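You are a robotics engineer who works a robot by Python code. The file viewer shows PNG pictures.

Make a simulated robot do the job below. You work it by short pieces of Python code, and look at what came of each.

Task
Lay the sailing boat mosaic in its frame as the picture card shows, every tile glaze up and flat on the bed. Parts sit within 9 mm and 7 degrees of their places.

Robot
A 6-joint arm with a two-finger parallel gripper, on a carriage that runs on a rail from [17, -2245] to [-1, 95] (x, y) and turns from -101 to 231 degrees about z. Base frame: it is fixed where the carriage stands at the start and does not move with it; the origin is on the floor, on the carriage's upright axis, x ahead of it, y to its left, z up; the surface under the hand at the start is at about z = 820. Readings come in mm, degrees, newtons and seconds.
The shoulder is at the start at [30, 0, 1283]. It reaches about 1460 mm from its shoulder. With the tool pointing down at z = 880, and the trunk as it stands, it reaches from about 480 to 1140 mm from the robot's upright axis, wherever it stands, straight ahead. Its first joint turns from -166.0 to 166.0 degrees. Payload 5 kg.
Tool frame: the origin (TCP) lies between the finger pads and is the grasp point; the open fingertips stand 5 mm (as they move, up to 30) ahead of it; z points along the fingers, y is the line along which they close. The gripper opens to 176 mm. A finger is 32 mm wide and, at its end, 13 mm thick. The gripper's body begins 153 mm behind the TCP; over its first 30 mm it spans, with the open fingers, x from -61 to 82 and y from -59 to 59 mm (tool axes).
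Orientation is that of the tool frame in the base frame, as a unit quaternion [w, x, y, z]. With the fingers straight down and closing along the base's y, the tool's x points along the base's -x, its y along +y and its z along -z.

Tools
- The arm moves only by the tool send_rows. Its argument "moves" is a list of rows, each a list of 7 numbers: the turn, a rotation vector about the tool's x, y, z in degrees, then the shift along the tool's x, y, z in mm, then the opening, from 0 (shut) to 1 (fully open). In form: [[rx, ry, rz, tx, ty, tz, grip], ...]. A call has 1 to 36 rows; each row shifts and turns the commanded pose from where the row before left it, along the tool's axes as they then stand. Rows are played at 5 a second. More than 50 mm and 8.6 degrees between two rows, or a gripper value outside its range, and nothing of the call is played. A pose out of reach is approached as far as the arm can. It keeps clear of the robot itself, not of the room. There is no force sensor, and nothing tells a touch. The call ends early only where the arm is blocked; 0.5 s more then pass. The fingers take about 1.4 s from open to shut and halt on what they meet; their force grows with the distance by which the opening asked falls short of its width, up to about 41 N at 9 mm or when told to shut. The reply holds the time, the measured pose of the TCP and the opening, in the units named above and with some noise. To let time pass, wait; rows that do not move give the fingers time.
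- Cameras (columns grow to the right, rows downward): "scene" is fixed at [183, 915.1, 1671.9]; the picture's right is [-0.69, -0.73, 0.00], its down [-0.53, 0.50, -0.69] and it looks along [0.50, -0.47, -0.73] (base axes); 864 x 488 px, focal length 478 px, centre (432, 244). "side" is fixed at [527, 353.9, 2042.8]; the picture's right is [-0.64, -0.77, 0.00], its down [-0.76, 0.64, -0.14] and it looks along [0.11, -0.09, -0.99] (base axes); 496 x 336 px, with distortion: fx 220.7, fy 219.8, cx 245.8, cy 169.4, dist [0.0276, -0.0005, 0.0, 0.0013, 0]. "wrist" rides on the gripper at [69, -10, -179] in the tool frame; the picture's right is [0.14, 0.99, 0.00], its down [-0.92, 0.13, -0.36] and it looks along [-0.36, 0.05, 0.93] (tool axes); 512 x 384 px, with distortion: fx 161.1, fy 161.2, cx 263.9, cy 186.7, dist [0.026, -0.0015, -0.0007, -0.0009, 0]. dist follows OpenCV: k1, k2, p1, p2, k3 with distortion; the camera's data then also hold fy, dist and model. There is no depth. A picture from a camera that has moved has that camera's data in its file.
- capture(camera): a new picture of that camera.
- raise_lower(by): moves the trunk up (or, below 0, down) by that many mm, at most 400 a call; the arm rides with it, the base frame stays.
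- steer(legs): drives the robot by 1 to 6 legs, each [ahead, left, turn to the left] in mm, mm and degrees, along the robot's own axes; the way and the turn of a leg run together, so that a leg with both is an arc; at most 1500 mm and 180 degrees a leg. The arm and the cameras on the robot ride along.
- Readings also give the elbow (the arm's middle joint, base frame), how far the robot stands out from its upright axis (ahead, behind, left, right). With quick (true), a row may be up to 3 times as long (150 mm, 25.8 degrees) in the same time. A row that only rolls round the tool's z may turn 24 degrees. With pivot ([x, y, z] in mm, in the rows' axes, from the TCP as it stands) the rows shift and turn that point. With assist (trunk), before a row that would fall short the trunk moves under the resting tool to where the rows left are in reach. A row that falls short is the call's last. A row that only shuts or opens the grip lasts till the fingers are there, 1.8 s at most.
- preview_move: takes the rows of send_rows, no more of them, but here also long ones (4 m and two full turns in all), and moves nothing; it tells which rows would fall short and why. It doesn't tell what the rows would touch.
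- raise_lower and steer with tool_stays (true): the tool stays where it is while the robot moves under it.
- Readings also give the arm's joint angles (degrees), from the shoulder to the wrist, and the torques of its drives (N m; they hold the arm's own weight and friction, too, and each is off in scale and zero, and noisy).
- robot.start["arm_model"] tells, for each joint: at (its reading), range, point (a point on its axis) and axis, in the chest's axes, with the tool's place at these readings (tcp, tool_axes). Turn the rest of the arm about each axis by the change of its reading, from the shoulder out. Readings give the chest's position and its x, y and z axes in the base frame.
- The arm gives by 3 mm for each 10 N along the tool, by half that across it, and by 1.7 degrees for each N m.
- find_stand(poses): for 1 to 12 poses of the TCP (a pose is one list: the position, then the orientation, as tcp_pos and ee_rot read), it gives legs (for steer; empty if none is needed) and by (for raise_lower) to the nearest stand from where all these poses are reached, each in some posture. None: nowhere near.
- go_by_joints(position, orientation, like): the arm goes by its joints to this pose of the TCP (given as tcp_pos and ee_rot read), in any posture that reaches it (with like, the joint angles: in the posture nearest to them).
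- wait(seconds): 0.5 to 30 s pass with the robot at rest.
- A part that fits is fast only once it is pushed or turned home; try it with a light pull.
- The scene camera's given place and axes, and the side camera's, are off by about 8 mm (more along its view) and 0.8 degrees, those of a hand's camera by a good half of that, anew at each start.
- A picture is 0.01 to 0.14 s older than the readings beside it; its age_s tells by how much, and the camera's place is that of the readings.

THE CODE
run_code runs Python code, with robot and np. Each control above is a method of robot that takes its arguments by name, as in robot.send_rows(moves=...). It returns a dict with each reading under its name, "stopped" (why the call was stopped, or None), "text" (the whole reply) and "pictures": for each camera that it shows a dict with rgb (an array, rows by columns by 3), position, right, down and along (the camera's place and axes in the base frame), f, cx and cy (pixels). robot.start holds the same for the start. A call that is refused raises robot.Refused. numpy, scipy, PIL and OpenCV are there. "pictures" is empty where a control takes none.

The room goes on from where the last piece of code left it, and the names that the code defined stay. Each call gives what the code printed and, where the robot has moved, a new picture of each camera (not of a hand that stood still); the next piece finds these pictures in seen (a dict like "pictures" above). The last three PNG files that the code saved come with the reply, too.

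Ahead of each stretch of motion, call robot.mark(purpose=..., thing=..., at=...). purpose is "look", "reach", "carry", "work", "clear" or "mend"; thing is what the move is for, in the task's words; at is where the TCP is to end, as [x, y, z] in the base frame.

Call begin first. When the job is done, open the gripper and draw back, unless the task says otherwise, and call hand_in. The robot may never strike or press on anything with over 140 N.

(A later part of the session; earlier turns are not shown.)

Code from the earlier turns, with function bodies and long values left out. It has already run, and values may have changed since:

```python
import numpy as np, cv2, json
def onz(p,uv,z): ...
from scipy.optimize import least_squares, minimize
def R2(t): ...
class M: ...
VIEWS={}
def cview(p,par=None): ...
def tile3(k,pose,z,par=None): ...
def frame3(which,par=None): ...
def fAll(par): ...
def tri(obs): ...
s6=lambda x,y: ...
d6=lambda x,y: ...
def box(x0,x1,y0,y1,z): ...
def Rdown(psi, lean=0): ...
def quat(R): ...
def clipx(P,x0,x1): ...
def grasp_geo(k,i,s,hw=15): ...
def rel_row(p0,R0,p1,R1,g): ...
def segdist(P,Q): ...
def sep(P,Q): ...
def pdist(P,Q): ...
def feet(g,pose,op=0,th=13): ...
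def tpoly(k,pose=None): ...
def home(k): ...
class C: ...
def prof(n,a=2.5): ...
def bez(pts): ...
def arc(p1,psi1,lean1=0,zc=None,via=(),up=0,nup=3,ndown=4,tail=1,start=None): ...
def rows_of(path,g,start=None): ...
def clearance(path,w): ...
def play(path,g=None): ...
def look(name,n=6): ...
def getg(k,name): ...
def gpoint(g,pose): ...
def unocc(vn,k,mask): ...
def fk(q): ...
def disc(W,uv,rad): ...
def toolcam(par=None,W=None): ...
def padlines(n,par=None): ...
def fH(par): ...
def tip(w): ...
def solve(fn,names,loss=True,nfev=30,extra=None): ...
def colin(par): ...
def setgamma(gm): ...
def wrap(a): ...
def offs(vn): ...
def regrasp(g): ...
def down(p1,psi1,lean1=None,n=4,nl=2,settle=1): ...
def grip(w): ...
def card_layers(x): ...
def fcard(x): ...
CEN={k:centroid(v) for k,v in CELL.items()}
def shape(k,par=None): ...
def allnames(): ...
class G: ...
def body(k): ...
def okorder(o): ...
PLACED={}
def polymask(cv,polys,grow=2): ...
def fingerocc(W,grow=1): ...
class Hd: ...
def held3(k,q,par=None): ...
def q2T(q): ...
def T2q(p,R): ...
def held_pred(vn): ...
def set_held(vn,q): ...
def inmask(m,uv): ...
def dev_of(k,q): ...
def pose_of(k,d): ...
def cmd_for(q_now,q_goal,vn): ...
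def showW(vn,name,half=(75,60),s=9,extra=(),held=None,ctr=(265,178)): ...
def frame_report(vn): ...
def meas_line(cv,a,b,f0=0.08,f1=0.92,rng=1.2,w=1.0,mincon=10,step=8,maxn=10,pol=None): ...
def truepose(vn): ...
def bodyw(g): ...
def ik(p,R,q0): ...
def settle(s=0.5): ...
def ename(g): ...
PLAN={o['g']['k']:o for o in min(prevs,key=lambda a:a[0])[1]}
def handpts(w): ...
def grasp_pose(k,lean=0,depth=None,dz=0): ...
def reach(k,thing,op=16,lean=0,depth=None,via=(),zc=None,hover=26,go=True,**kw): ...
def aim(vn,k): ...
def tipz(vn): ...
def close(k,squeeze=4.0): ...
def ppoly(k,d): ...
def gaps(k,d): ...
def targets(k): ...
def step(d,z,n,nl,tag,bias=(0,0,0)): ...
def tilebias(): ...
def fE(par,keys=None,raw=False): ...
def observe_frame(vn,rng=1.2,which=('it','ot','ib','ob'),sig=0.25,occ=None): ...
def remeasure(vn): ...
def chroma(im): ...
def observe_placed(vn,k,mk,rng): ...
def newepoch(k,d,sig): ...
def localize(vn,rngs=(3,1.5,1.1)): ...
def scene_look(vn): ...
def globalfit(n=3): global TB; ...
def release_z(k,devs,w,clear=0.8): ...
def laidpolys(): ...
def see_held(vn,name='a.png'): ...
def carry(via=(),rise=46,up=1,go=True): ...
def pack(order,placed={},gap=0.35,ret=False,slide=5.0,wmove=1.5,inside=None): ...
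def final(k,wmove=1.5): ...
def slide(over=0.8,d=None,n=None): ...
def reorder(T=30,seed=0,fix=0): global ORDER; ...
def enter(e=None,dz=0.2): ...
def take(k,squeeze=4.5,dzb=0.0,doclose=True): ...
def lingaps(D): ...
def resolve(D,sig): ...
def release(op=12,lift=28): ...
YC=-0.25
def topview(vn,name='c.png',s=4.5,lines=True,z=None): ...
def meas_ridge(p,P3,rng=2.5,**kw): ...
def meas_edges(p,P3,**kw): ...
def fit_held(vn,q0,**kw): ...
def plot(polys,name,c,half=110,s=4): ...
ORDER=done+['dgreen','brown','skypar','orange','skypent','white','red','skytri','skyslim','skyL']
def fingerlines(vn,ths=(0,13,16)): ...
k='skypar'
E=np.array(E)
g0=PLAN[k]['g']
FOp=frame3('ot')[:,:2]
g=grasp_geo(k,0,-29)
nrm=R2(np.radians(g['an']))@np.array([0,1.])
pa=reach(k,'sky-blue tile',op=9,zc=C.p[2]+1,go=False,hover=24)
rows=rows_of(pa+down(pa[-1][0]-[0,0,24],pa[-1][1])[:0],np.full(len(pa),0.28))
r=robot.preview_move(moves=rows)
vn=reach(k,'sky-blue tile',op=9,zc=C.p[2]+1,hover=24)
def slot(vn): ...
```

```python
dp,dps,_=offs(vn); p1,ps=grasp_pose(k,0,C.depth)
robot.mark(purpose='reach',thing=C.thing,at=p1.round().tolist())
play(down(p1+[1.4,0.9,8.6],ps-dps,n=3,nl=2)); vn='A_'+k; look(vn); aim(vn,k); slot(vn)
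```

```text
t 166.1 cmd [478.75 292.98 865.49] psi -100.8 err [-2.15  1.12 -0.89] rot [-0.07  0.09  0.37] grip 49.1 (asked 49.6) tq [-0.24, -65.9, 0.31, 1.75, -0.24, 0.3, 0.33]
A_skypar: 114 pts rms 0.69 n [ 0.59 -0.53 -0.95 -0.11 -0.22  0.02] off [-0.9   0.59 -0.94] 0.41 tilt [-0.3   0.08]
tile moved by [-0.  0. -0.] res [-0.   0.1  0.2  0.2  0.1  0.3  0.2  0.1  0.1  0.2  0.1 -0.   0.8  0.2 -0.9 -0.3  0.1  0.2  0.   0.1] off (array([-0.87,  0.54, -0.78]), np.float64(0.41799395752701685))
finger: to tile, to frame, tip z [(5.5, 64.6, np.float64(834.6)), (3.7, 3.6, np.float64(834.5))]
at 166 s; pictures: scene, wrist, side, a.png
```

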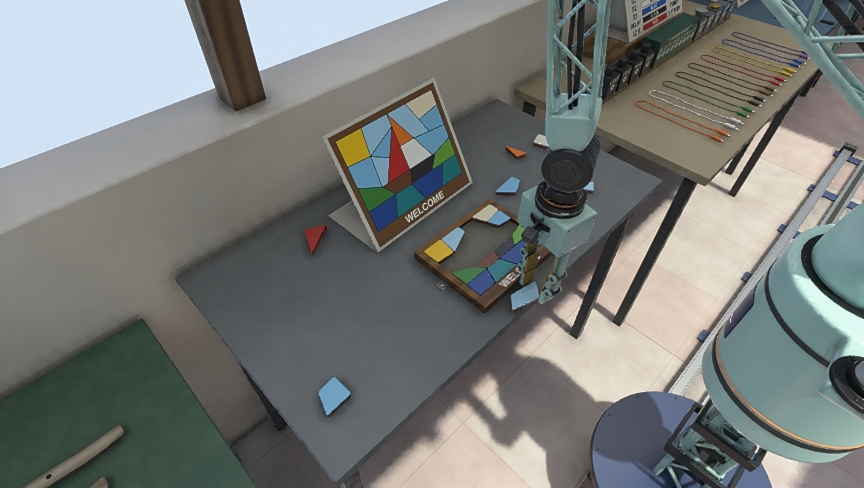

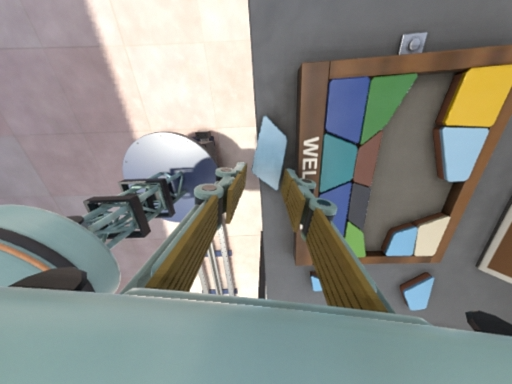

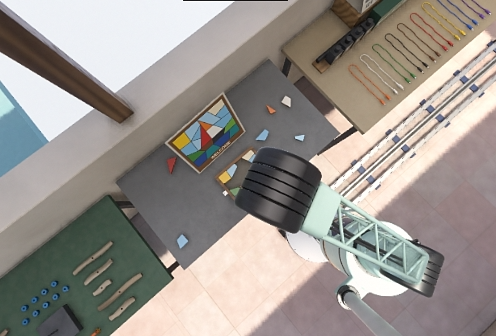

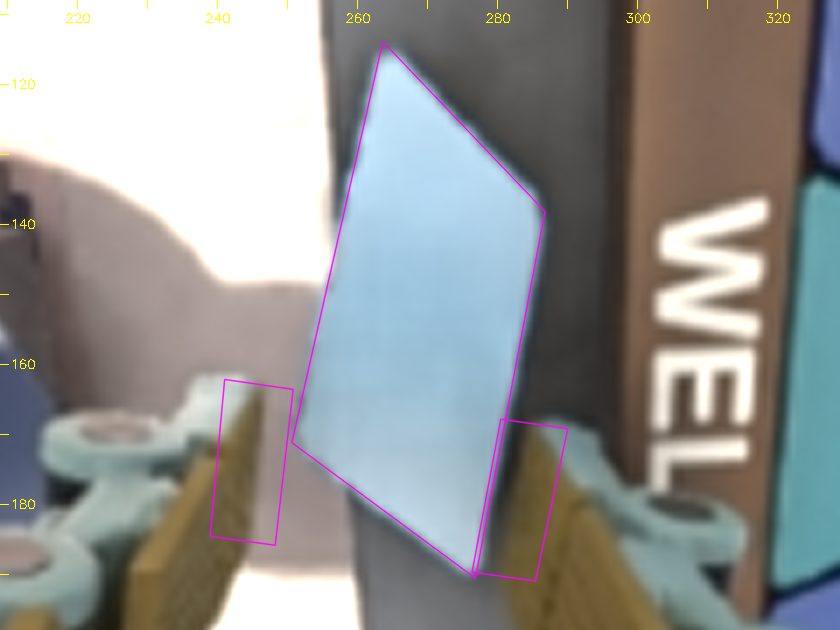

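```python
play(down(C.p-[0,0,7.6],C.psi,n=2,nl=1)); vn='B_'+k; look(vn); localize(vn,(2,1.1)); slot(vn)
if 825<tipz(vn)<828.0: close(k,5.5)
```

```text
t 166.9 cmd [478.75 292.98 857.89] psi -100.8 err [-3.05  0.22 -0.59] rot [-0.02 -0.16  0.37] grip 48.8 (asked 49.6) tq [-0.8, -64.29, 0.05, 0.36, -0.44, -0.4, 0.31]
B_skypar: 108 pts rms 0.66 n [ 0.24 -0.33 -0.15 -0.1  -0.22 -0.06] off [-0.97 -0.34  0.04] 0.40 tilt [-0.26 -0.09]
finger: to tile, to frame, tip z [(5.3, 64.5, np.float64(827.7)), (3.6, 3.8, np.float64(827.8))]
t 167.7 cmd [478.75 292.98 857.89] psi -100.8 err [-1.25  0.22 -1.09] rot [0.26 0.22 0.37] grip 40.3 (asked 34.1) tq [-0.95, -64.32, 0.09, 1.81, -0.5, -0.06, 0.45]
width model 40.65 read 40.3
shifted by [-0.53  0.28 -0.07] held 32 pts, edges [-0.07, 0.06, -0.08, 0.1] bias [0.29 0.42] rms 0.19 pad [0.07 0.31] depth 4.16
at 168 s; pictures: scene, wrist, side, a.png
```

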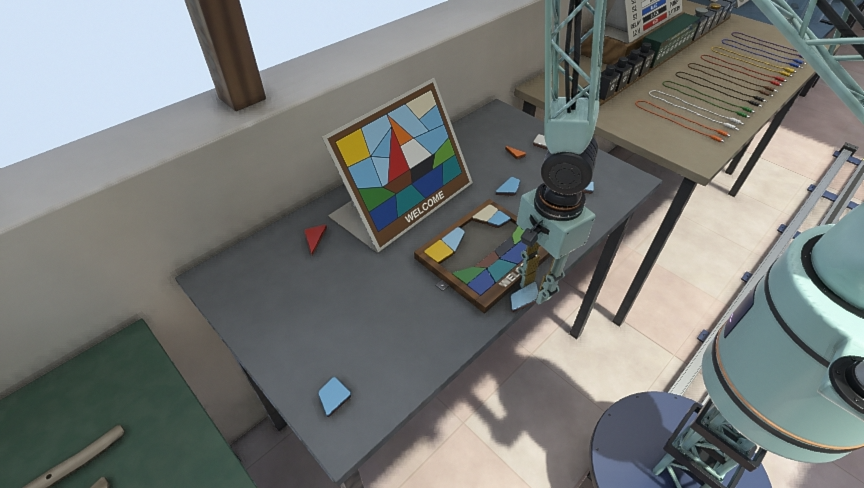

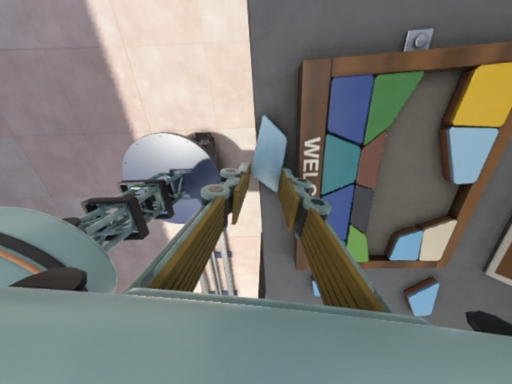

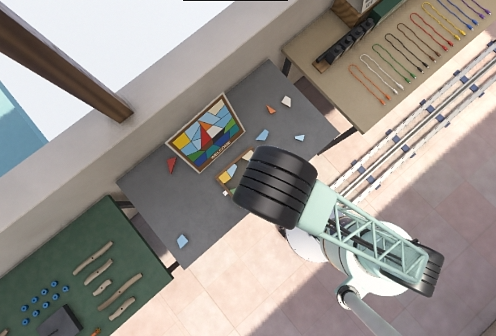

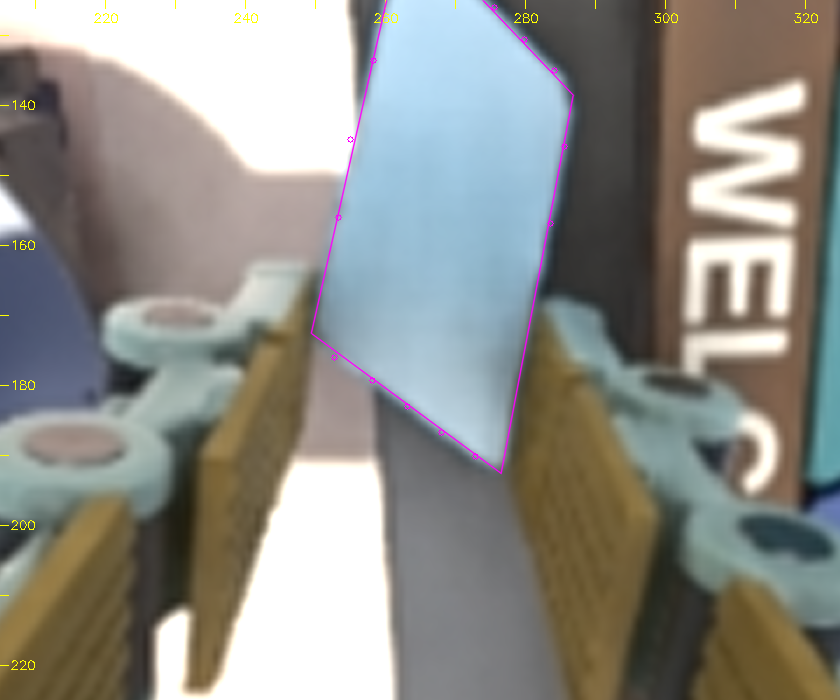

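```python
carry(rise=46,up=2)
```

```text
entry clearances {'skypar': 2.8, 'orange': 2.2, 'skypent': 1.7, 'white': 2.2, 'red': 2.8, 'skytri': 2.8, 'skyslim': 2.8, 'skyL': 2.2}
final [ 0.04  0.42 -0.28] {'cream': 0.9, 'skyR': 0.4, 'skyTL': 2.5, 'T': 0.4} entry [-1.56 -2.03 -0.28] {'cream': 3.3, 'skyR': 2.8, 'skyTL': 0.9, 'T': 2.8} pushes {'black': [0.0, -0.0, -0.5]}
release z 849.28153333394
{'card': 79, 'wall': 312, 'table2': 596, 'j7': (-16, 125), 'rows': 22}
t 172.5 cmd [721.06 254.05 887.41] psi 29.5 err [-3.26  0.05 -0.21] rot [ 0.09 -0.33  0.29] grip 40.3 (asked 34.1) tq [-1.43, -77.52, -0.57, -6.35, -0.26, 0.33, 0.52]
H_skypar: 99 pts rms 0.71 n [-0.75 -1.36 -0.73 -0.14  0.01 -0.03] off [-1.31 -0.74 -0.68] 0.33 tilt [ 0.27 -0.37]
  laid tiles changed {'black': [-0.0, 0.6, 0.1]}
  slip [ 0.15  0.12 -0.2 ] held 32 pts, edges [-0.13, 0.08, -0.07, 0.1] bias [0.41 0.49] rms 0.15 pad [0.01 0.51]
  dev [-1.63 -2.59 -0.43] gaps {'cream': 3.5, 'skyR': 3.3, 'skyTL': 1.0, 'T': 3.2} top z 860.72 release z 849.28
at 172 s; pictures: scene, wrist, side, a.png
```

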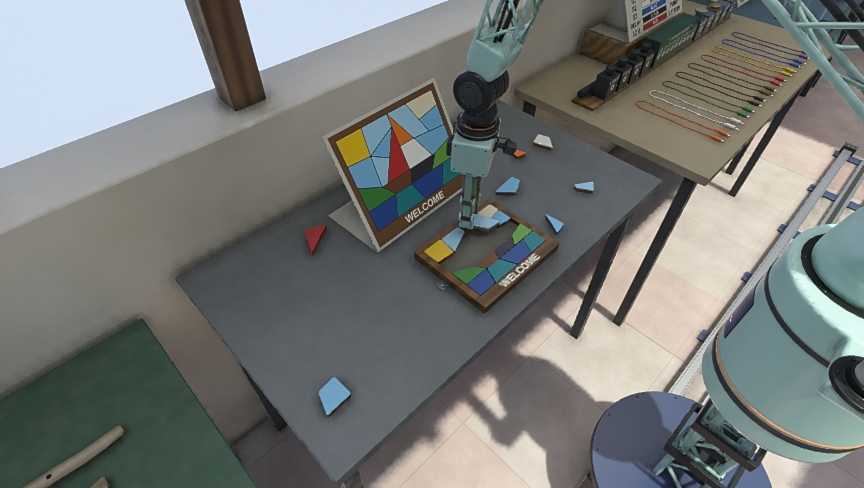

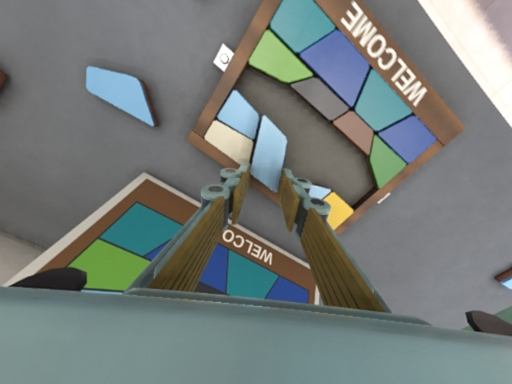

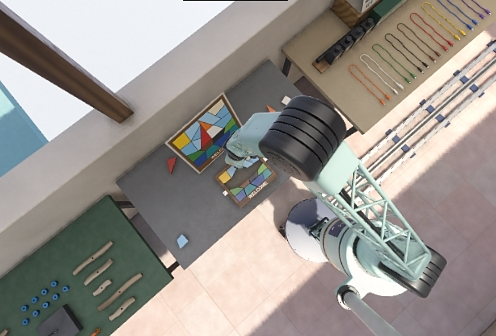

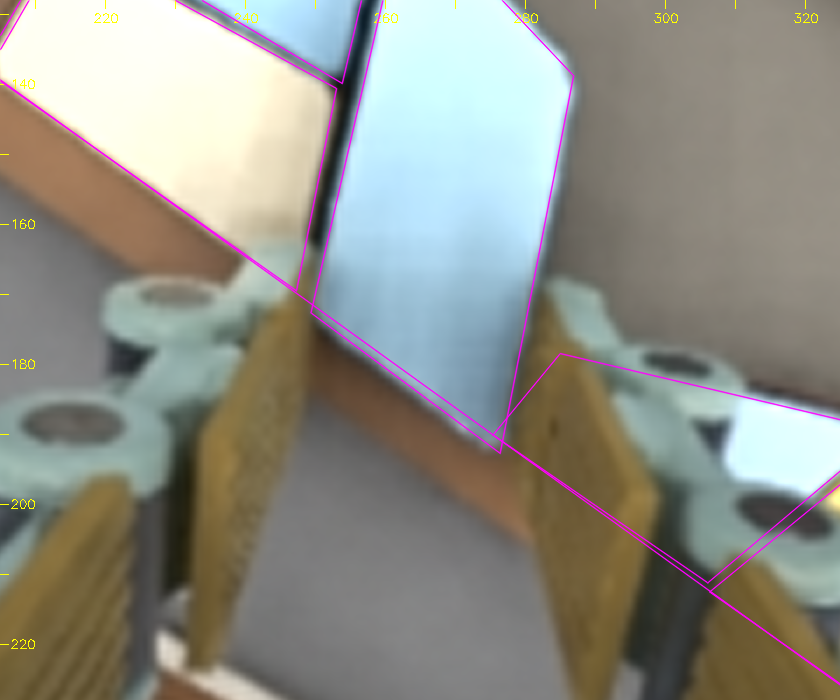

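```python
def rawgaps(k,d):
    P=ppoly(k,d); return np.array([pdist(P,ppoly(j,dj)) for j,dj in PLACED.items() if j!=k and np.linalg.norm(CEN[j]-CEN[k])<120]+[P[:,0].min()+G.W/2,G.W/2-P[:,0].max(),P[:,1].min()+G.H/2,G.H/2-P[:,1].max()])
def bestentry(k,d0,cap_=3.0,lam=0.04):
    def f(x): g=rawgaps(k,x); return 0.25*np.log(np.exp(-g/0.25).sum()+np.exp(-cap_/0.25))+lam*np.linalg.norm((x-d0)*[1,1,3])
    best=min((minimize(f,x0,method='Nelder-Mead',options=dict(xatol=.05,fatol=.003,initial_simplex=np.vstack([x0,x0+np.diag([1,1,.3])]))) for x0 in(np.array(d0,float),np.array(Hd.e,float))),key=lambda s:s.fun)
    print('entry',best.x,gaps(k,best.x)); return best.x
e=bestentry(k,Hd.d); print(release_z(k,[e,Hd.d],40.3))
enter(e)
```

```text
entry [ 0.4  -8.45 -1.04] {'cream': 3.5, 'skyR': 4.1, 'skyTL': 3.5}
849.2800487789402
step [ -6.53  -2.22 -11.14] -1.16
t 173.3 cmd [714.53 251.83 876.27] psi 28.3 err [-2.43 -0.73 -1.17] rot [-0.22 -0.06  0.14] grip 40.3 (asked 34.1) tq [-1.68, -75.59, 1.58, -5.76, -0.03, 0.29, -0.25]
I_skypar: 104 pts rms 0.73 n [-0.53 -0.21 -0.29 -0.13  0.05  0.02] off [-1.48 -0.9  -0.75] 0.23 tilt [-0.   -0.14]
  slip [-0.01 -0.01  0.06] held 32 pts, edges [-0.1, 0.08, -0.07, 0.09] bias [0.39 0.48] rms 0.12 pad [0.03 0.44]
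  dev [ 0.14 -9.57 -1.06] gaps {'cream': 4.2, 'skyR': 4.8, 'skyTL': 3.3} top z 849.67 release z 849.28
missed by [-0.26 -1.12 -0.02] 0.19
at 173 s; pictures: scene, wrist, side, a.png
```

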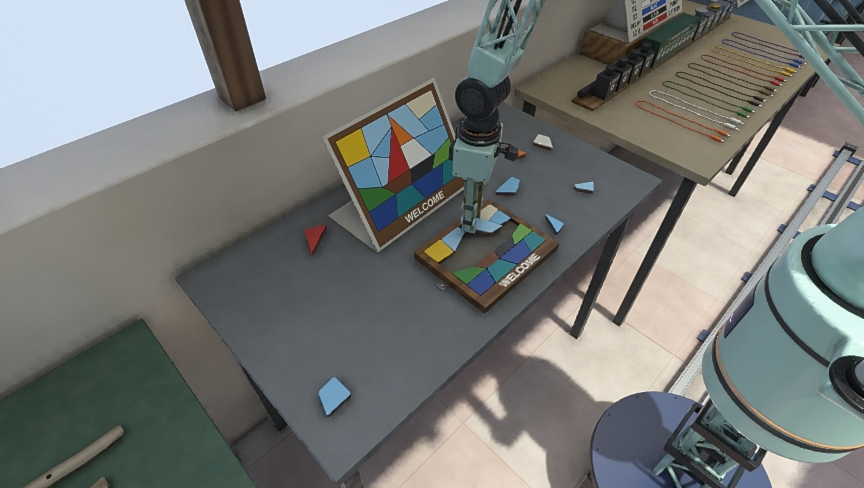

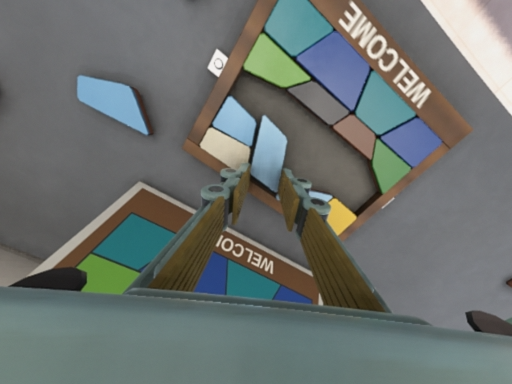

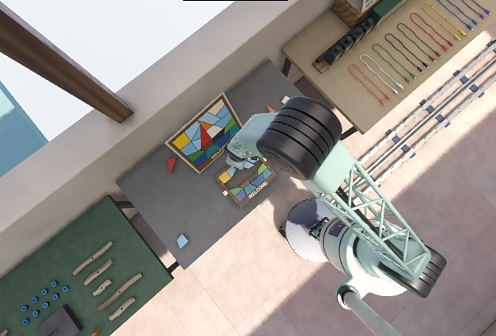

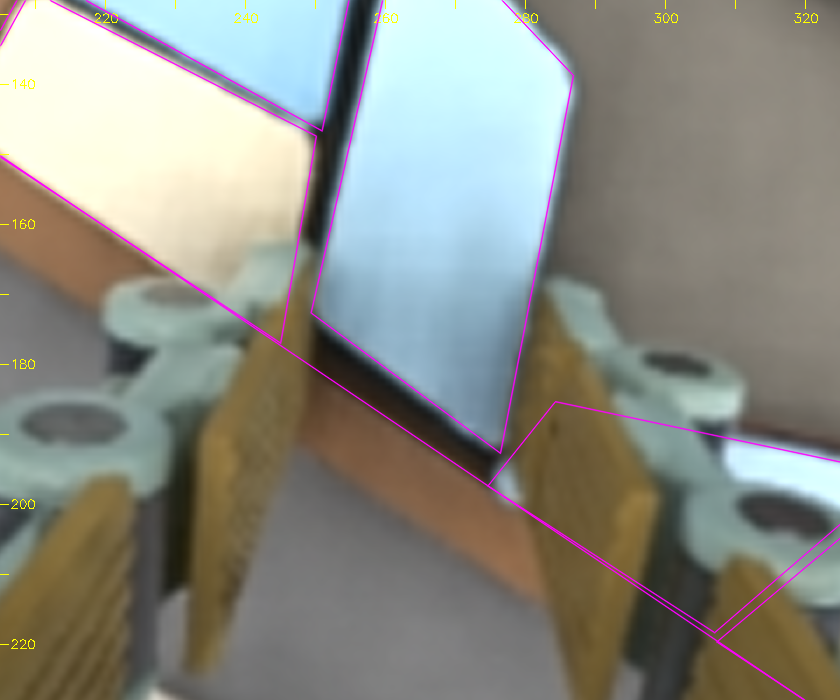

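```python
for wm in (1.5,0.5,0.15): final(k,wm)
print({j:PLACED[j].round(1).tolist() for j in PLACED})
for d in ([0.8,0.7,0],[1.3,0.8,0],[1.8,0.8,0]):
    D=resolve({**PLACED,k:np.array(d,float)},{k:0.1}); f,s=pack(ORDER,D,wmove=50,ret=True)
    print(d,{j:D[j].round(1).tolist() for j in ('skypar','cream','skyR')},{j:round(float(s[j][2]),1) for j in ORDER if j not in D})
```

```text
entry clearances {'orange': 2.2, 'skypent': 1.7, 'white': 2.2, 'red': 2.8, 'skytri': 2.8, 'skyslim': 2.8, 'skyL': 2.2}
final [ 0.04  0.43 -0.28] {'cream': 0.9, 'skyR': 0.4, 'skyTL': 2.5, 'T': 0.4} pushes {'black': [0.0, -0.7, -0.6]}
entry clearances {'orange': 2.2, 'skypent': 2.2, 'white': 2.3, 'red': 2.8, 'skytri': 2.8, 'skyslim': 2.8, 'skyL': 2.2}
final [-0.15  0.8  -0.  ] {'cream': 1.1, 'skyR': -0.1, 'skyTL': 2.1, 'T': 0.3} pushes {'skyR': [0.0, 0.9, 0.3], 'black': [0.0, -0.9, -0.6]}
entry clearances {'orange': 2.8, 'skypent': 2.4, 'white': 2.8, 'red': 2.8, 'skytri': 2.8, 'skyslim': 2.8, 'skyL': 2.2}
final [-0.02  0.8  -0.  ] {'cream': 1.0, 'skyR': -0.2, 'skyTL': 2.2, 'T': 0.3} pushes {'lgreen': [0.0, -0.7, -0.2], 'yellow': [0.0, 0.2, -0.2], 'skyR': [0.1, 0.9, 0.3], 'skyTL': [-1.3, 0.0, -0.6], 'black': [0.0, -1.5, -0.6], 'dgreen': [0.0, -0.4, 0.0]}
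{'tealM': [0.1, -0.9, 0.2], 'lgreen': [1.0, 0.8, 0.2], 'yellow': [-0.8, 1.0, 0.3], 'navyL': [-1.1, -0.4, -0.0], 'cream': [0.2, 1.0, 0.3], 'skyR': [-0.9, 0.3, -0.7], 'tealR': [0.1, 0.5, 0.5], 'skyTL': [-0.4, 0.3, 0.6], 'navyM': [0.3, -0.6, 0.1], 'black': [0.2, -0.0, 0.6], 'dgreen': [-0.4, -0.6, 0.5], 'brown': [0.8, -1.9, 0.0]}
[0.8, 0.7, 0] {'skypar': [0.8, 0.7, -0.0], 'cream': [0.2, 0.9, 0.2], 'skyR': [-0.2, 0.7, -0.5]} {'orange': 2.2, 'skypent': 1.2, 'white': 2.3, 'red': 2.8, 'skytri': 2.8, 'skyslim': 2.8, 'skyL': 2.2}
[1.3, 0.8, 0] {'skypar': [1.3, 0.8, -0.0], 'cream': [0.3, 1.0, 0.1], 'skyR': [0.2, 0.8, -0.4]} {'orange': 2.2, 'skypent': 1.3, 'white': 2.7, 'red': 2.8, 'skytri': 2.8, 'skyslim': 2.8, 'skyL': 2.2}
[1.8, 0.8, 0] {'skypar': [1.8, 0.8, -0.0], 'cream': [0.5, 1.1, -0.0], 'skyR': [0.6, 1.0, -0.3]} {'orange': 2.4, 'skypent': 1.4, 'white': 2.8, 'red': 2.8, 'skytri': 2.8, 'skyslim': 2.8, 'skyL': 2.2}
at 173 s; pictures: none, as the robot has not moved
```

```python
slide(over=1.3,d=[1.0,0.9,0.0])
```

```text
step [11.34 -0.02  0.  ] 2.02
t 174.2 cmd [725.87 251.82 876.27] psi 30.4 err [-3.27 -0.12 -1.27] rot [-0.06  0.22  0.23] grip 40.3 (asked 34.1) tq [-0.9, -76.68, 1.02, -9.93, -0.19, -0.89, 0.46]
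J_skypar: 96 pts rms 0.86 n [-0.26 -0.91 -0.92 -0.07  0.05  0.08] off [-2.35 -1.81 -0.87] 0.12 tilt [0.18 0.16]
  slip [-0.02  0.23 -0.31] held 31 pts, edges [-0.15, 0.08, -0.14, 0.09] bias [0.24 0.38] rms 0.16 pad [0.1  0.75]
  dev [ 1.76  1.29 -0.22] gaps {'cream': -1.0, 'skyR': -1.7, 'skyTL': 4.2, 'T': -0.4} top z 849.65 release z 849.28
missed by [ 0.65 -0.9  -0.22] -0.03
at 174 s; pictures: scene, wrist, side, a.png
```

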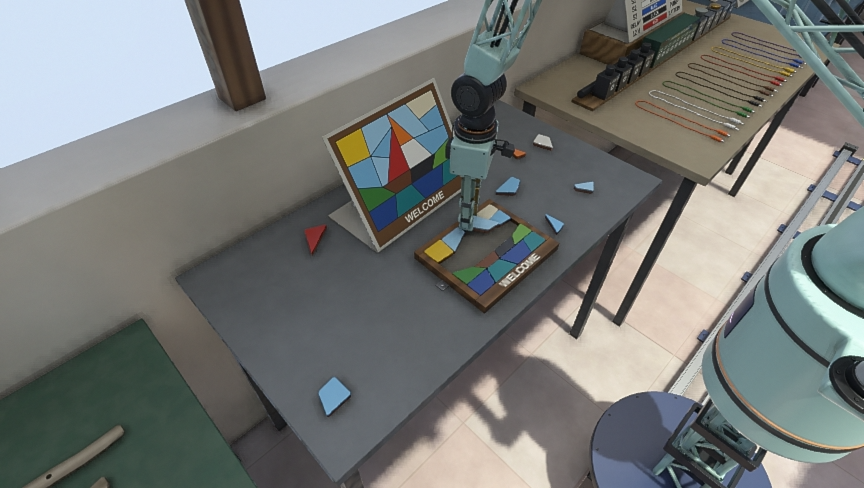

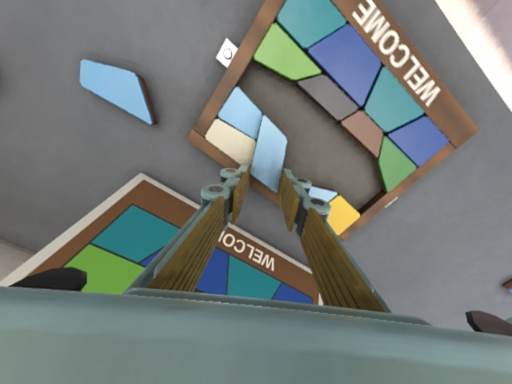

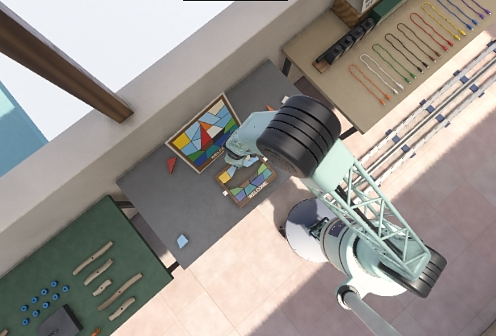

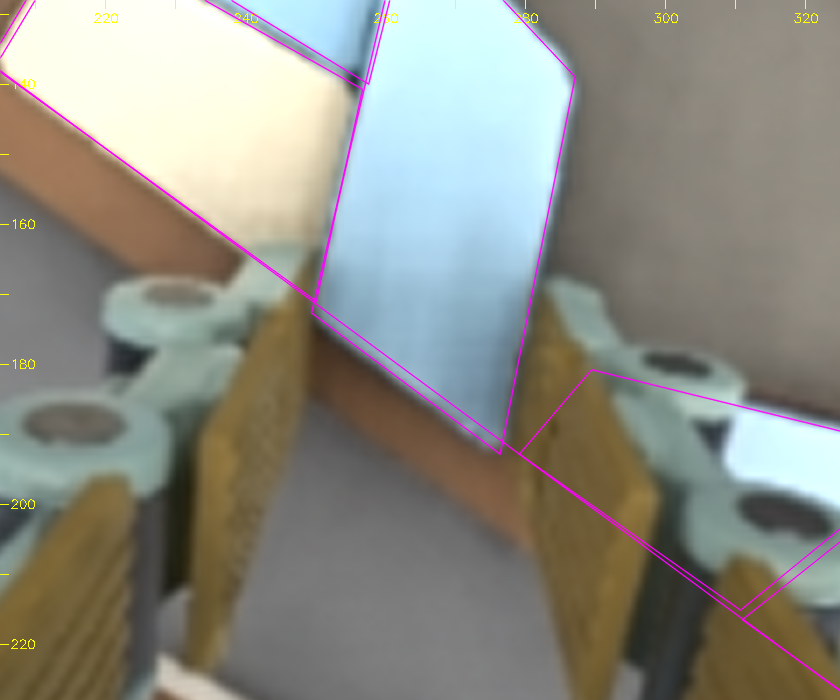

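```python
release(); topview('R_skypar','c.png'); print({j:PLACED[j].round(1).tolist() for j in PLACED})
```

```text
t 176.2 cmd [725.87 251.82 904.27] psi 30.4 err [-3.17 -0.62 -0.37] rot [0.   0.   0.12] grip 52.6 (asked 52.3) tq [0.18, -75.75, 1.19, -7.29, -0.38, 0.19, 0.52]
R_skypar: 115 pts rms 0.84 n [-1.47 -1.25 -1.13 -0.13  0.11  0.09] off [-2.06 -1.2  -0.77] 0.14 tilt [ 0.18 -0.07]
  laid tiles changed {'skyR': [0.1, 0.5, -0.2], 'skypar': [-0.3, -0.7, 0.4]}
skypar lies at [1.3  0.29 0.23] {'cream': 0.5, 'skyR': 0.2, 'skyTL': 3.2, 'T': 0.8}
{'tealM': [0.1, -0.9, 0.2], 'lgreen': [1.0, 0.8, 0.2], 'yellow': [-0.8, 1.0, 0.3], 'navyL': [-1.1, -0.4, -0.0], 'cream': [0.5, 1.1, -0.0], 'skyR': [0.5, 1.4, -0.5], 'tealR': [0.1, 0.5, 0.5], 'skyTL': [-0.4, 0.3, 0.6], 'navyM': [0.3, -0.6, 0.1], 'black': [0.2, 0.1, 0.7], 'dgreen': [-0.4, -0.6, 0.5], 'brown': [0.8, -1.9, 0.1], 'skypar': [1.3, 0.3, 0.2]}
at 176 s; pictures: scene, wrist, side, b.png, c.png
```

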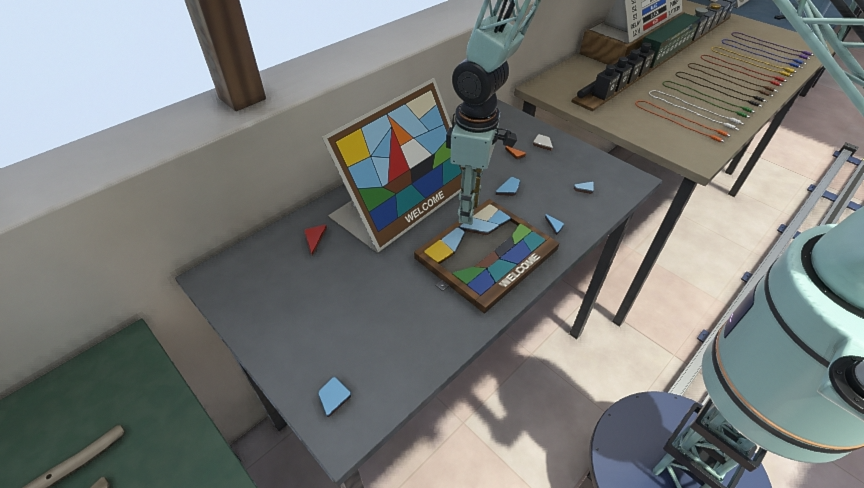

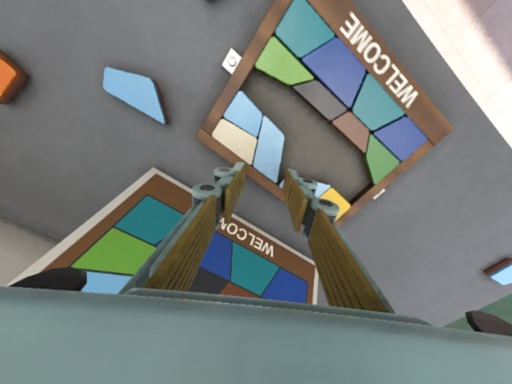

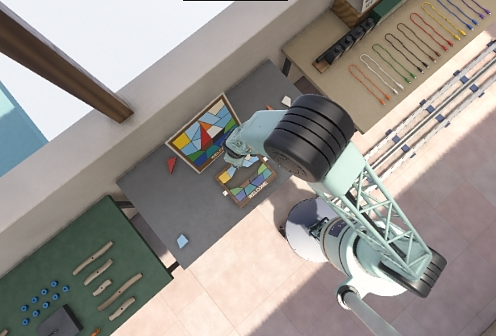

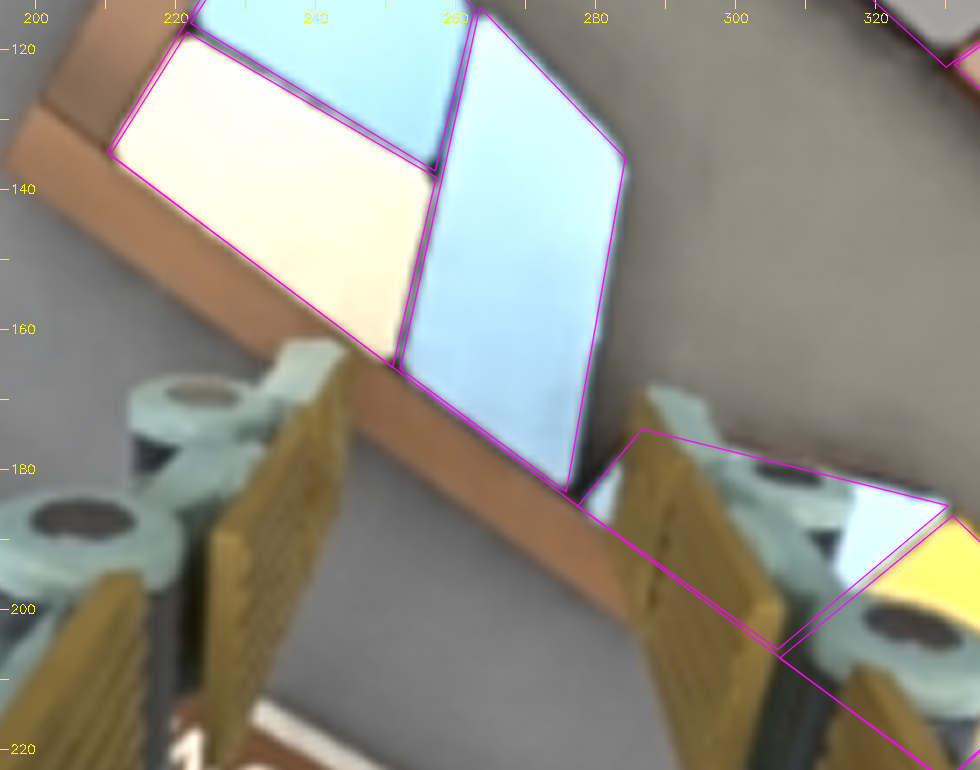

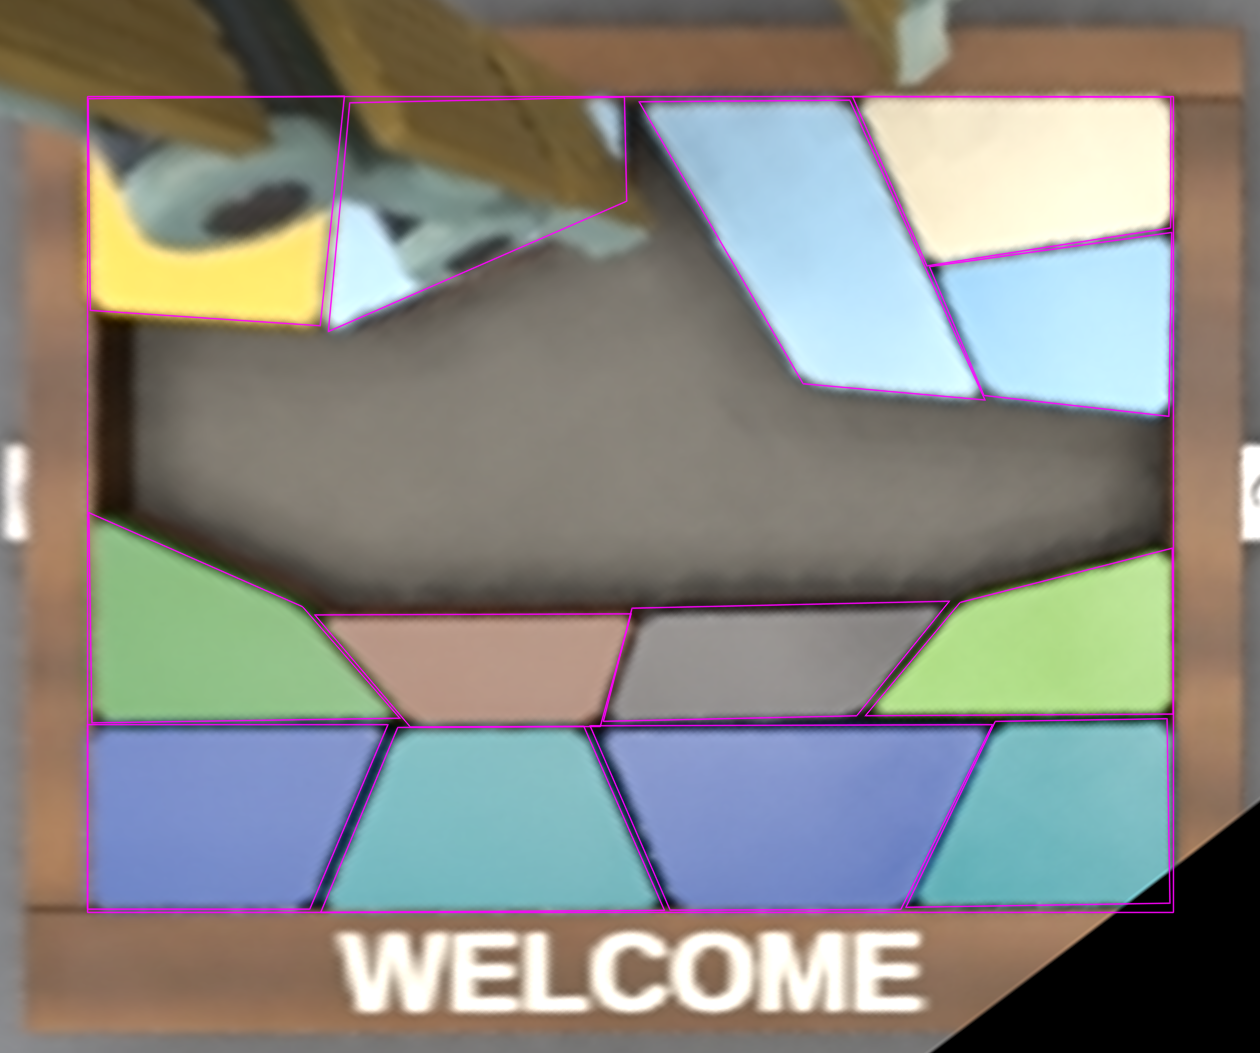

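```python
_targets=targets
def targets(k):
    _targets(k); Hd.e=bestentry(k,Hd.d,cap_=2.8,lam=0.09)
k='orange'; vn=reach(k,'orange tile',op=16,via=[(730,20)])
```

```text
{'card': 82, 'wall': 214, 'table2': 259, 'j7': (-27, -18), 'rows': 12} at the grasp {'card': 131, 'wall': 214, 'table2': 257, 'j7': (-27, -27), 'rows': 1}
t 178.9 cmd [830.41 -79.48 882.49] psi 14.5 err [-1.71 -0.82 -0.49] rot [0.34 0.04 0.64] grip 46.4 (asked 46.5) tq [-2.32, -86.84, 0.81, -10.22, -0.39, 0.33, 0.28]
A_orange: 73 pts rms 0.56 n [-1.32 -0.99  0.5   0.02  0.03  0.07] off [-0.37 -0.47 -1.13] 0.56 tilt [0.35 0.06]
tile moved by [-0.08 -0.06  0.1 ] res [ 0.2  0.2  0.2 -0.1 -0.   0.3  0.1  0.1  0.1  0.1  0.1  0.1  0.2  0.1  0. ] off (array([-0.38, -0.49, -1.15]), np.float64(0.5559175742746731))
at 179 s; pictures: scene, wrist, side, a.png
```

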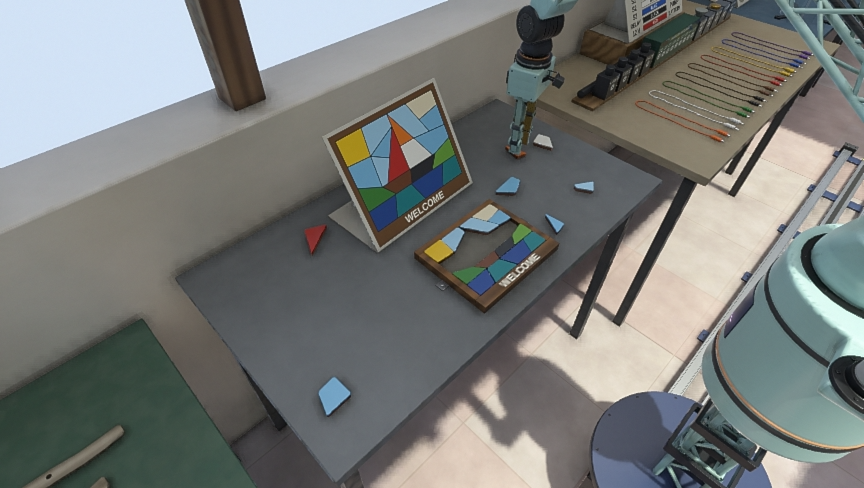

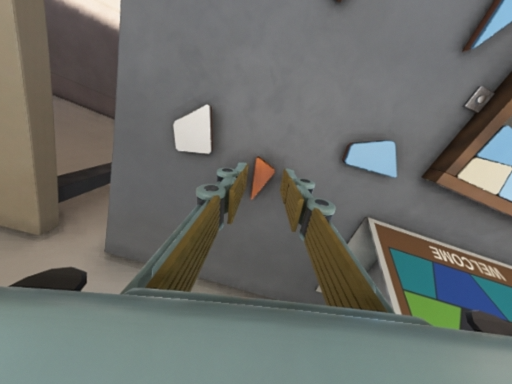

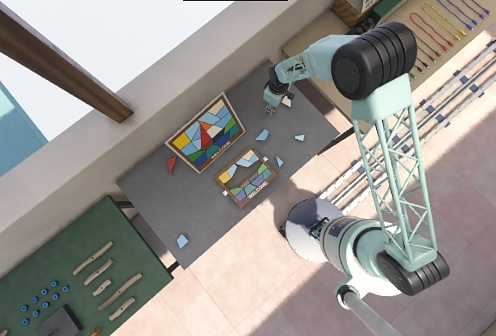

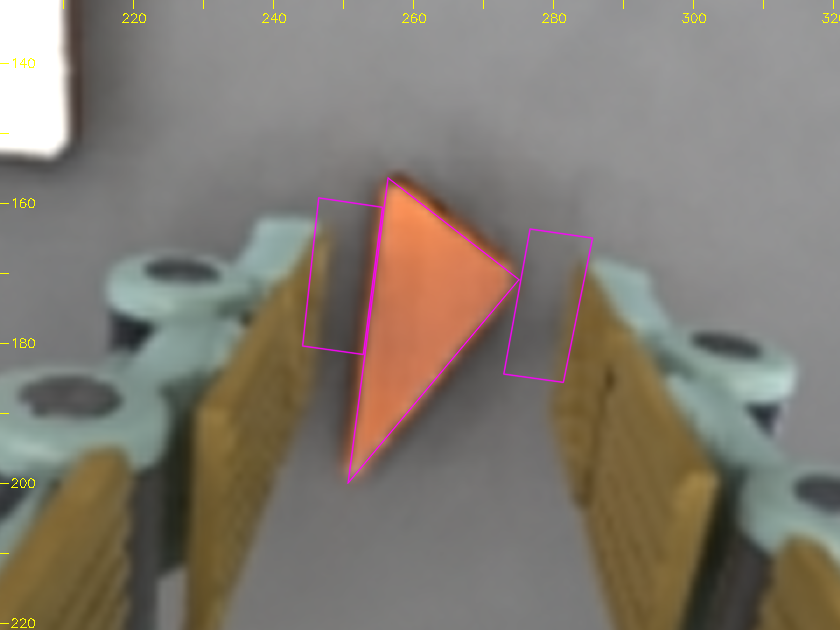

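```python
take('orange')
```

```text
t 179.9 cmd [830.7  -79.07 857.64] psi 14.1 err [-2.8   1.07 -1.54] rot [0.33 0.16 0.4 ] grip 46.4 (asked 46.5) tq [-1.43, -87.12, -0.98, -10.91, -0.37, 0.39, 0.3]
B_orange: 70 pts rms 0.56 n [-0.36 -0.32  0.13 -0.03  0.12  0.07] off [-1.97  1.17 -1.51] 0.53 tilt [0.46 0.04]
at the grasp: error (tool axes) [1.17 1.77 0.37] yaw -0.02 depth 4.86
t 181.5 cmd [830.7  -79.07 857.64] psi 14.1 err [-2.7   1.07 -1.54] rot [0.23 0.03 0.18] grip 29.3 (asked 25.0) tq [-1.36, -85.28, -0.08, -10.74, -0.39, 0.56, 0.53]
width model 30.51 read 29.3
shifted by [-1.56  2.46 -0.3 ] held 20 pts, edges [0.09, 0.11, -0.28] bias [0.23 0.54] rms 0.24 pad [ 0.37 -0.23] depth 4.83
at 182 s; pictures: scene, wrist, side, a.png
```

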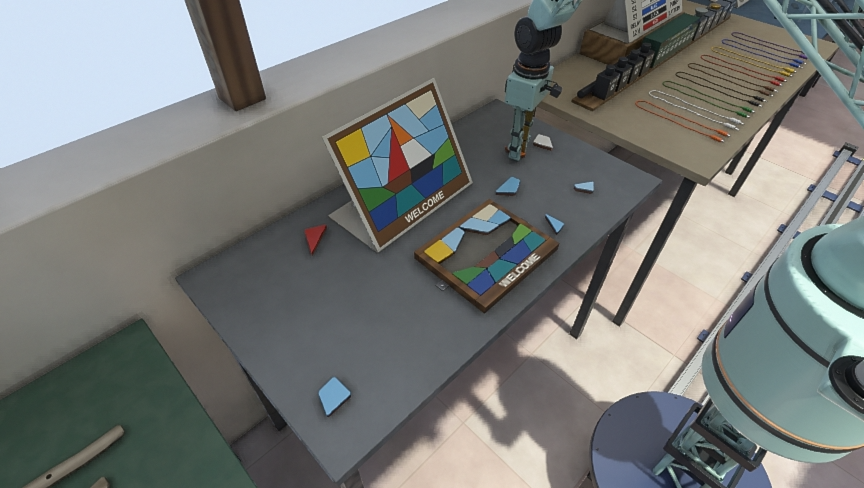

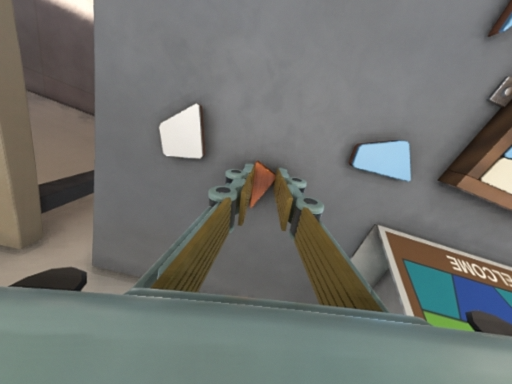

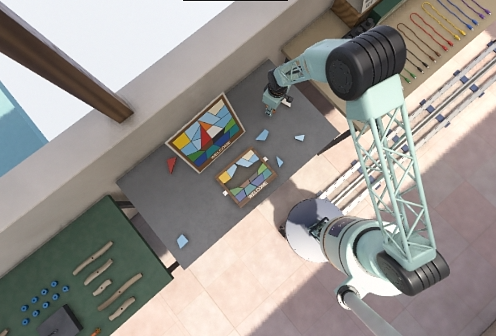

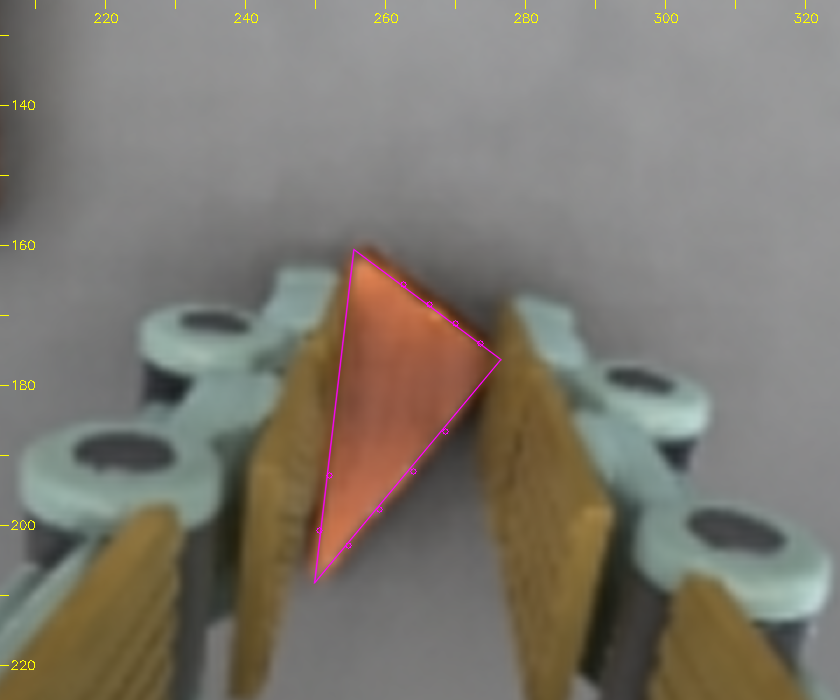

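```python
carry(via=[(700,0)])
```

```text
entry clearances {'orange': 2.3, 'skypent': 2.2, 'white': 2.8, 'red': 2.8, 'skytri': 2.8, 'skyslim': 2.8, 'skyL': 2.2}
final [ 0.39  2.45 -0.  ] {'skyTL': 1.7, 'skypar': 0.4, 'T': 0.1} entry [ 0.98 -2.55  0.  ] {'skyTL': 2.3, 'skypar': 2.3, 'T': 5.1} pushes {'black': [0.0, -1.2, -0.7]}
entry [ 1.98 -5.16  0.23] {'skyTL': 3.1, 'skypar': 3.1}
release z 849.9498470226245
{'card': 114, 'wall': 214, 'table2': 267, 'j7': (-27, -15), 'rows': 14}
t 184.5 cmd [673.78 265.97 886.29] psi 30.3 err [-2.08 -0.47 -1.99] rot [-0.03  0.11  0.39] grip 29.3 (asked 25.0) tq [-0.4, -75.09, -0.73, -6.56, -0.54, 0.05, 0.45]
H_orange: 103 pts rms 0.79 n [-1.13 -0.21  0.17  0.06  0.13 -0.01] off [-1.01 -0.77 -2.03] 0.41 tilt [0.15 0.22]
  slip [0.01 0.11 0.06] held 21 pts, edges [0.09, 0.09, -0.29] bias [0.19 0.53] rms 0.25 pad [ 0.45 -0.29]
  dev [ 1.95 -5.3   0.47] gaps {'skyTL': 2.9, 'skypar': 3.0} top z 859.56 release z 849.95
at 185 s; pictures: scene, wrist, side, a.png
```

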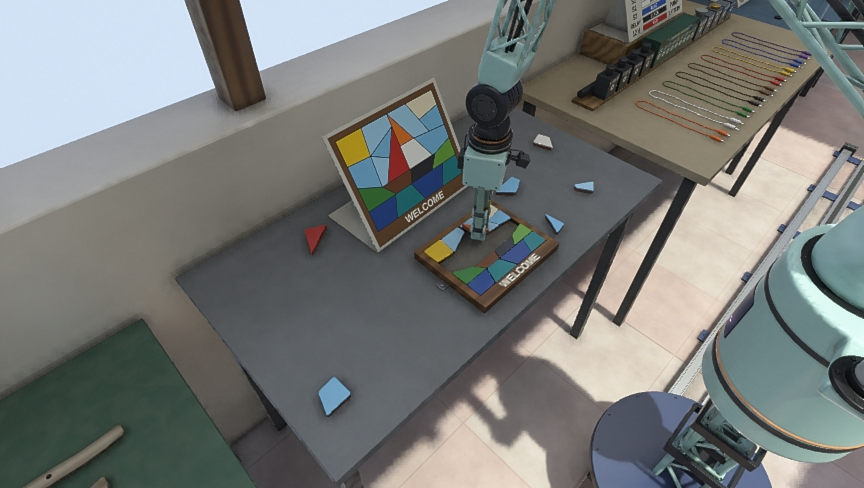

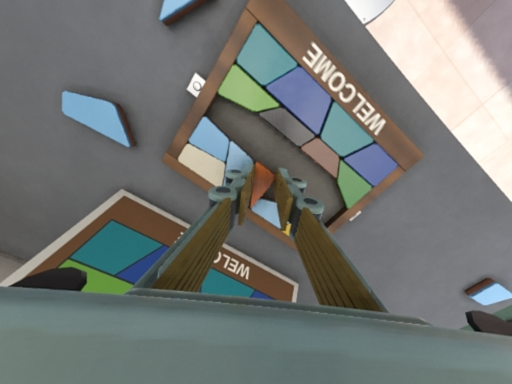

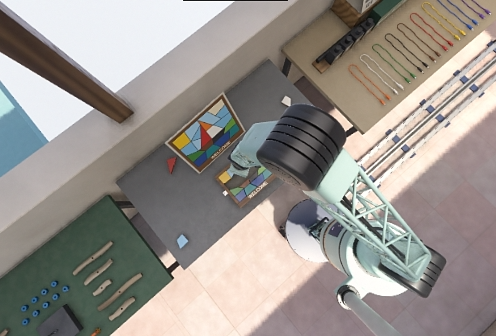

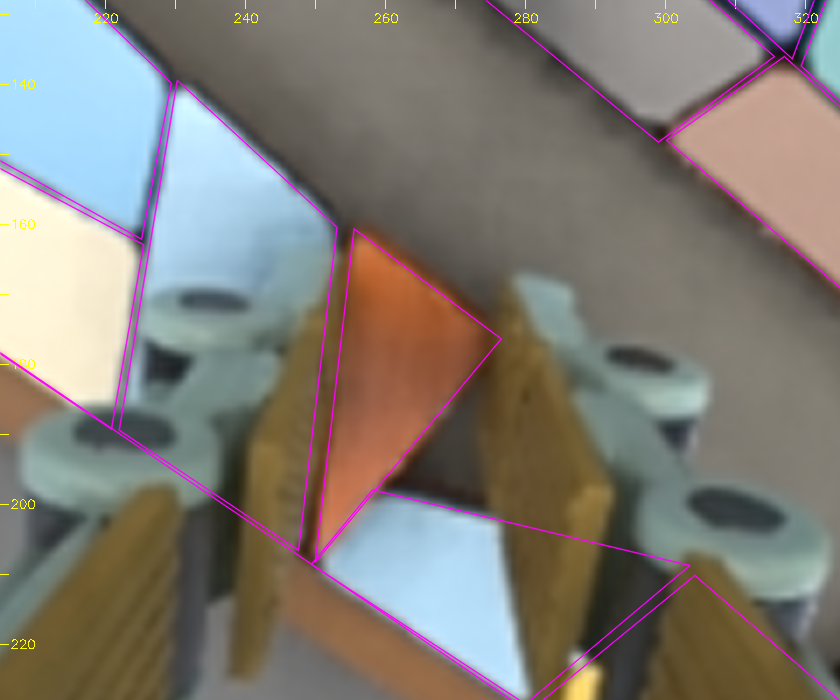

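```python
enter()
```

```text
step [ -0.65   0.39 -10.25] -0.45
t 186.5 cmd [673.13 266.36 876.04] psi 29.9 err [-1.93  1.04 -1.14] rot [0.08 0.14 0.12] grip 29.3 (asked 25.0) tq [-0.88, -69.99, 0.31, -5.66, -2.01, 0.09, 1.45]
I_orange: 97 pts rms 0.79 n [-1.33  0.45 -0.07  0.02  0.1   0.08] off [-0.9  -0.16 -1.18] 0.17 tilt [0.06 0.22]
  slip [0.05 0.02 0.05] held 19 pts, edges [0.12, 0.1, -0.28] bias [0.23 0.56] rms 0.23 pad [ 0.43 -0.35]
  dev [ 1.02 -5.78  0.14] gaps {'skyTL': 2.3, 'skypar': 4.1} top z 850.16 release z 849.95
missed by [-0.96 -0.61 -0.1 ] 0.01
at 186 s; pictures: scene, wrist, side, a.png
```

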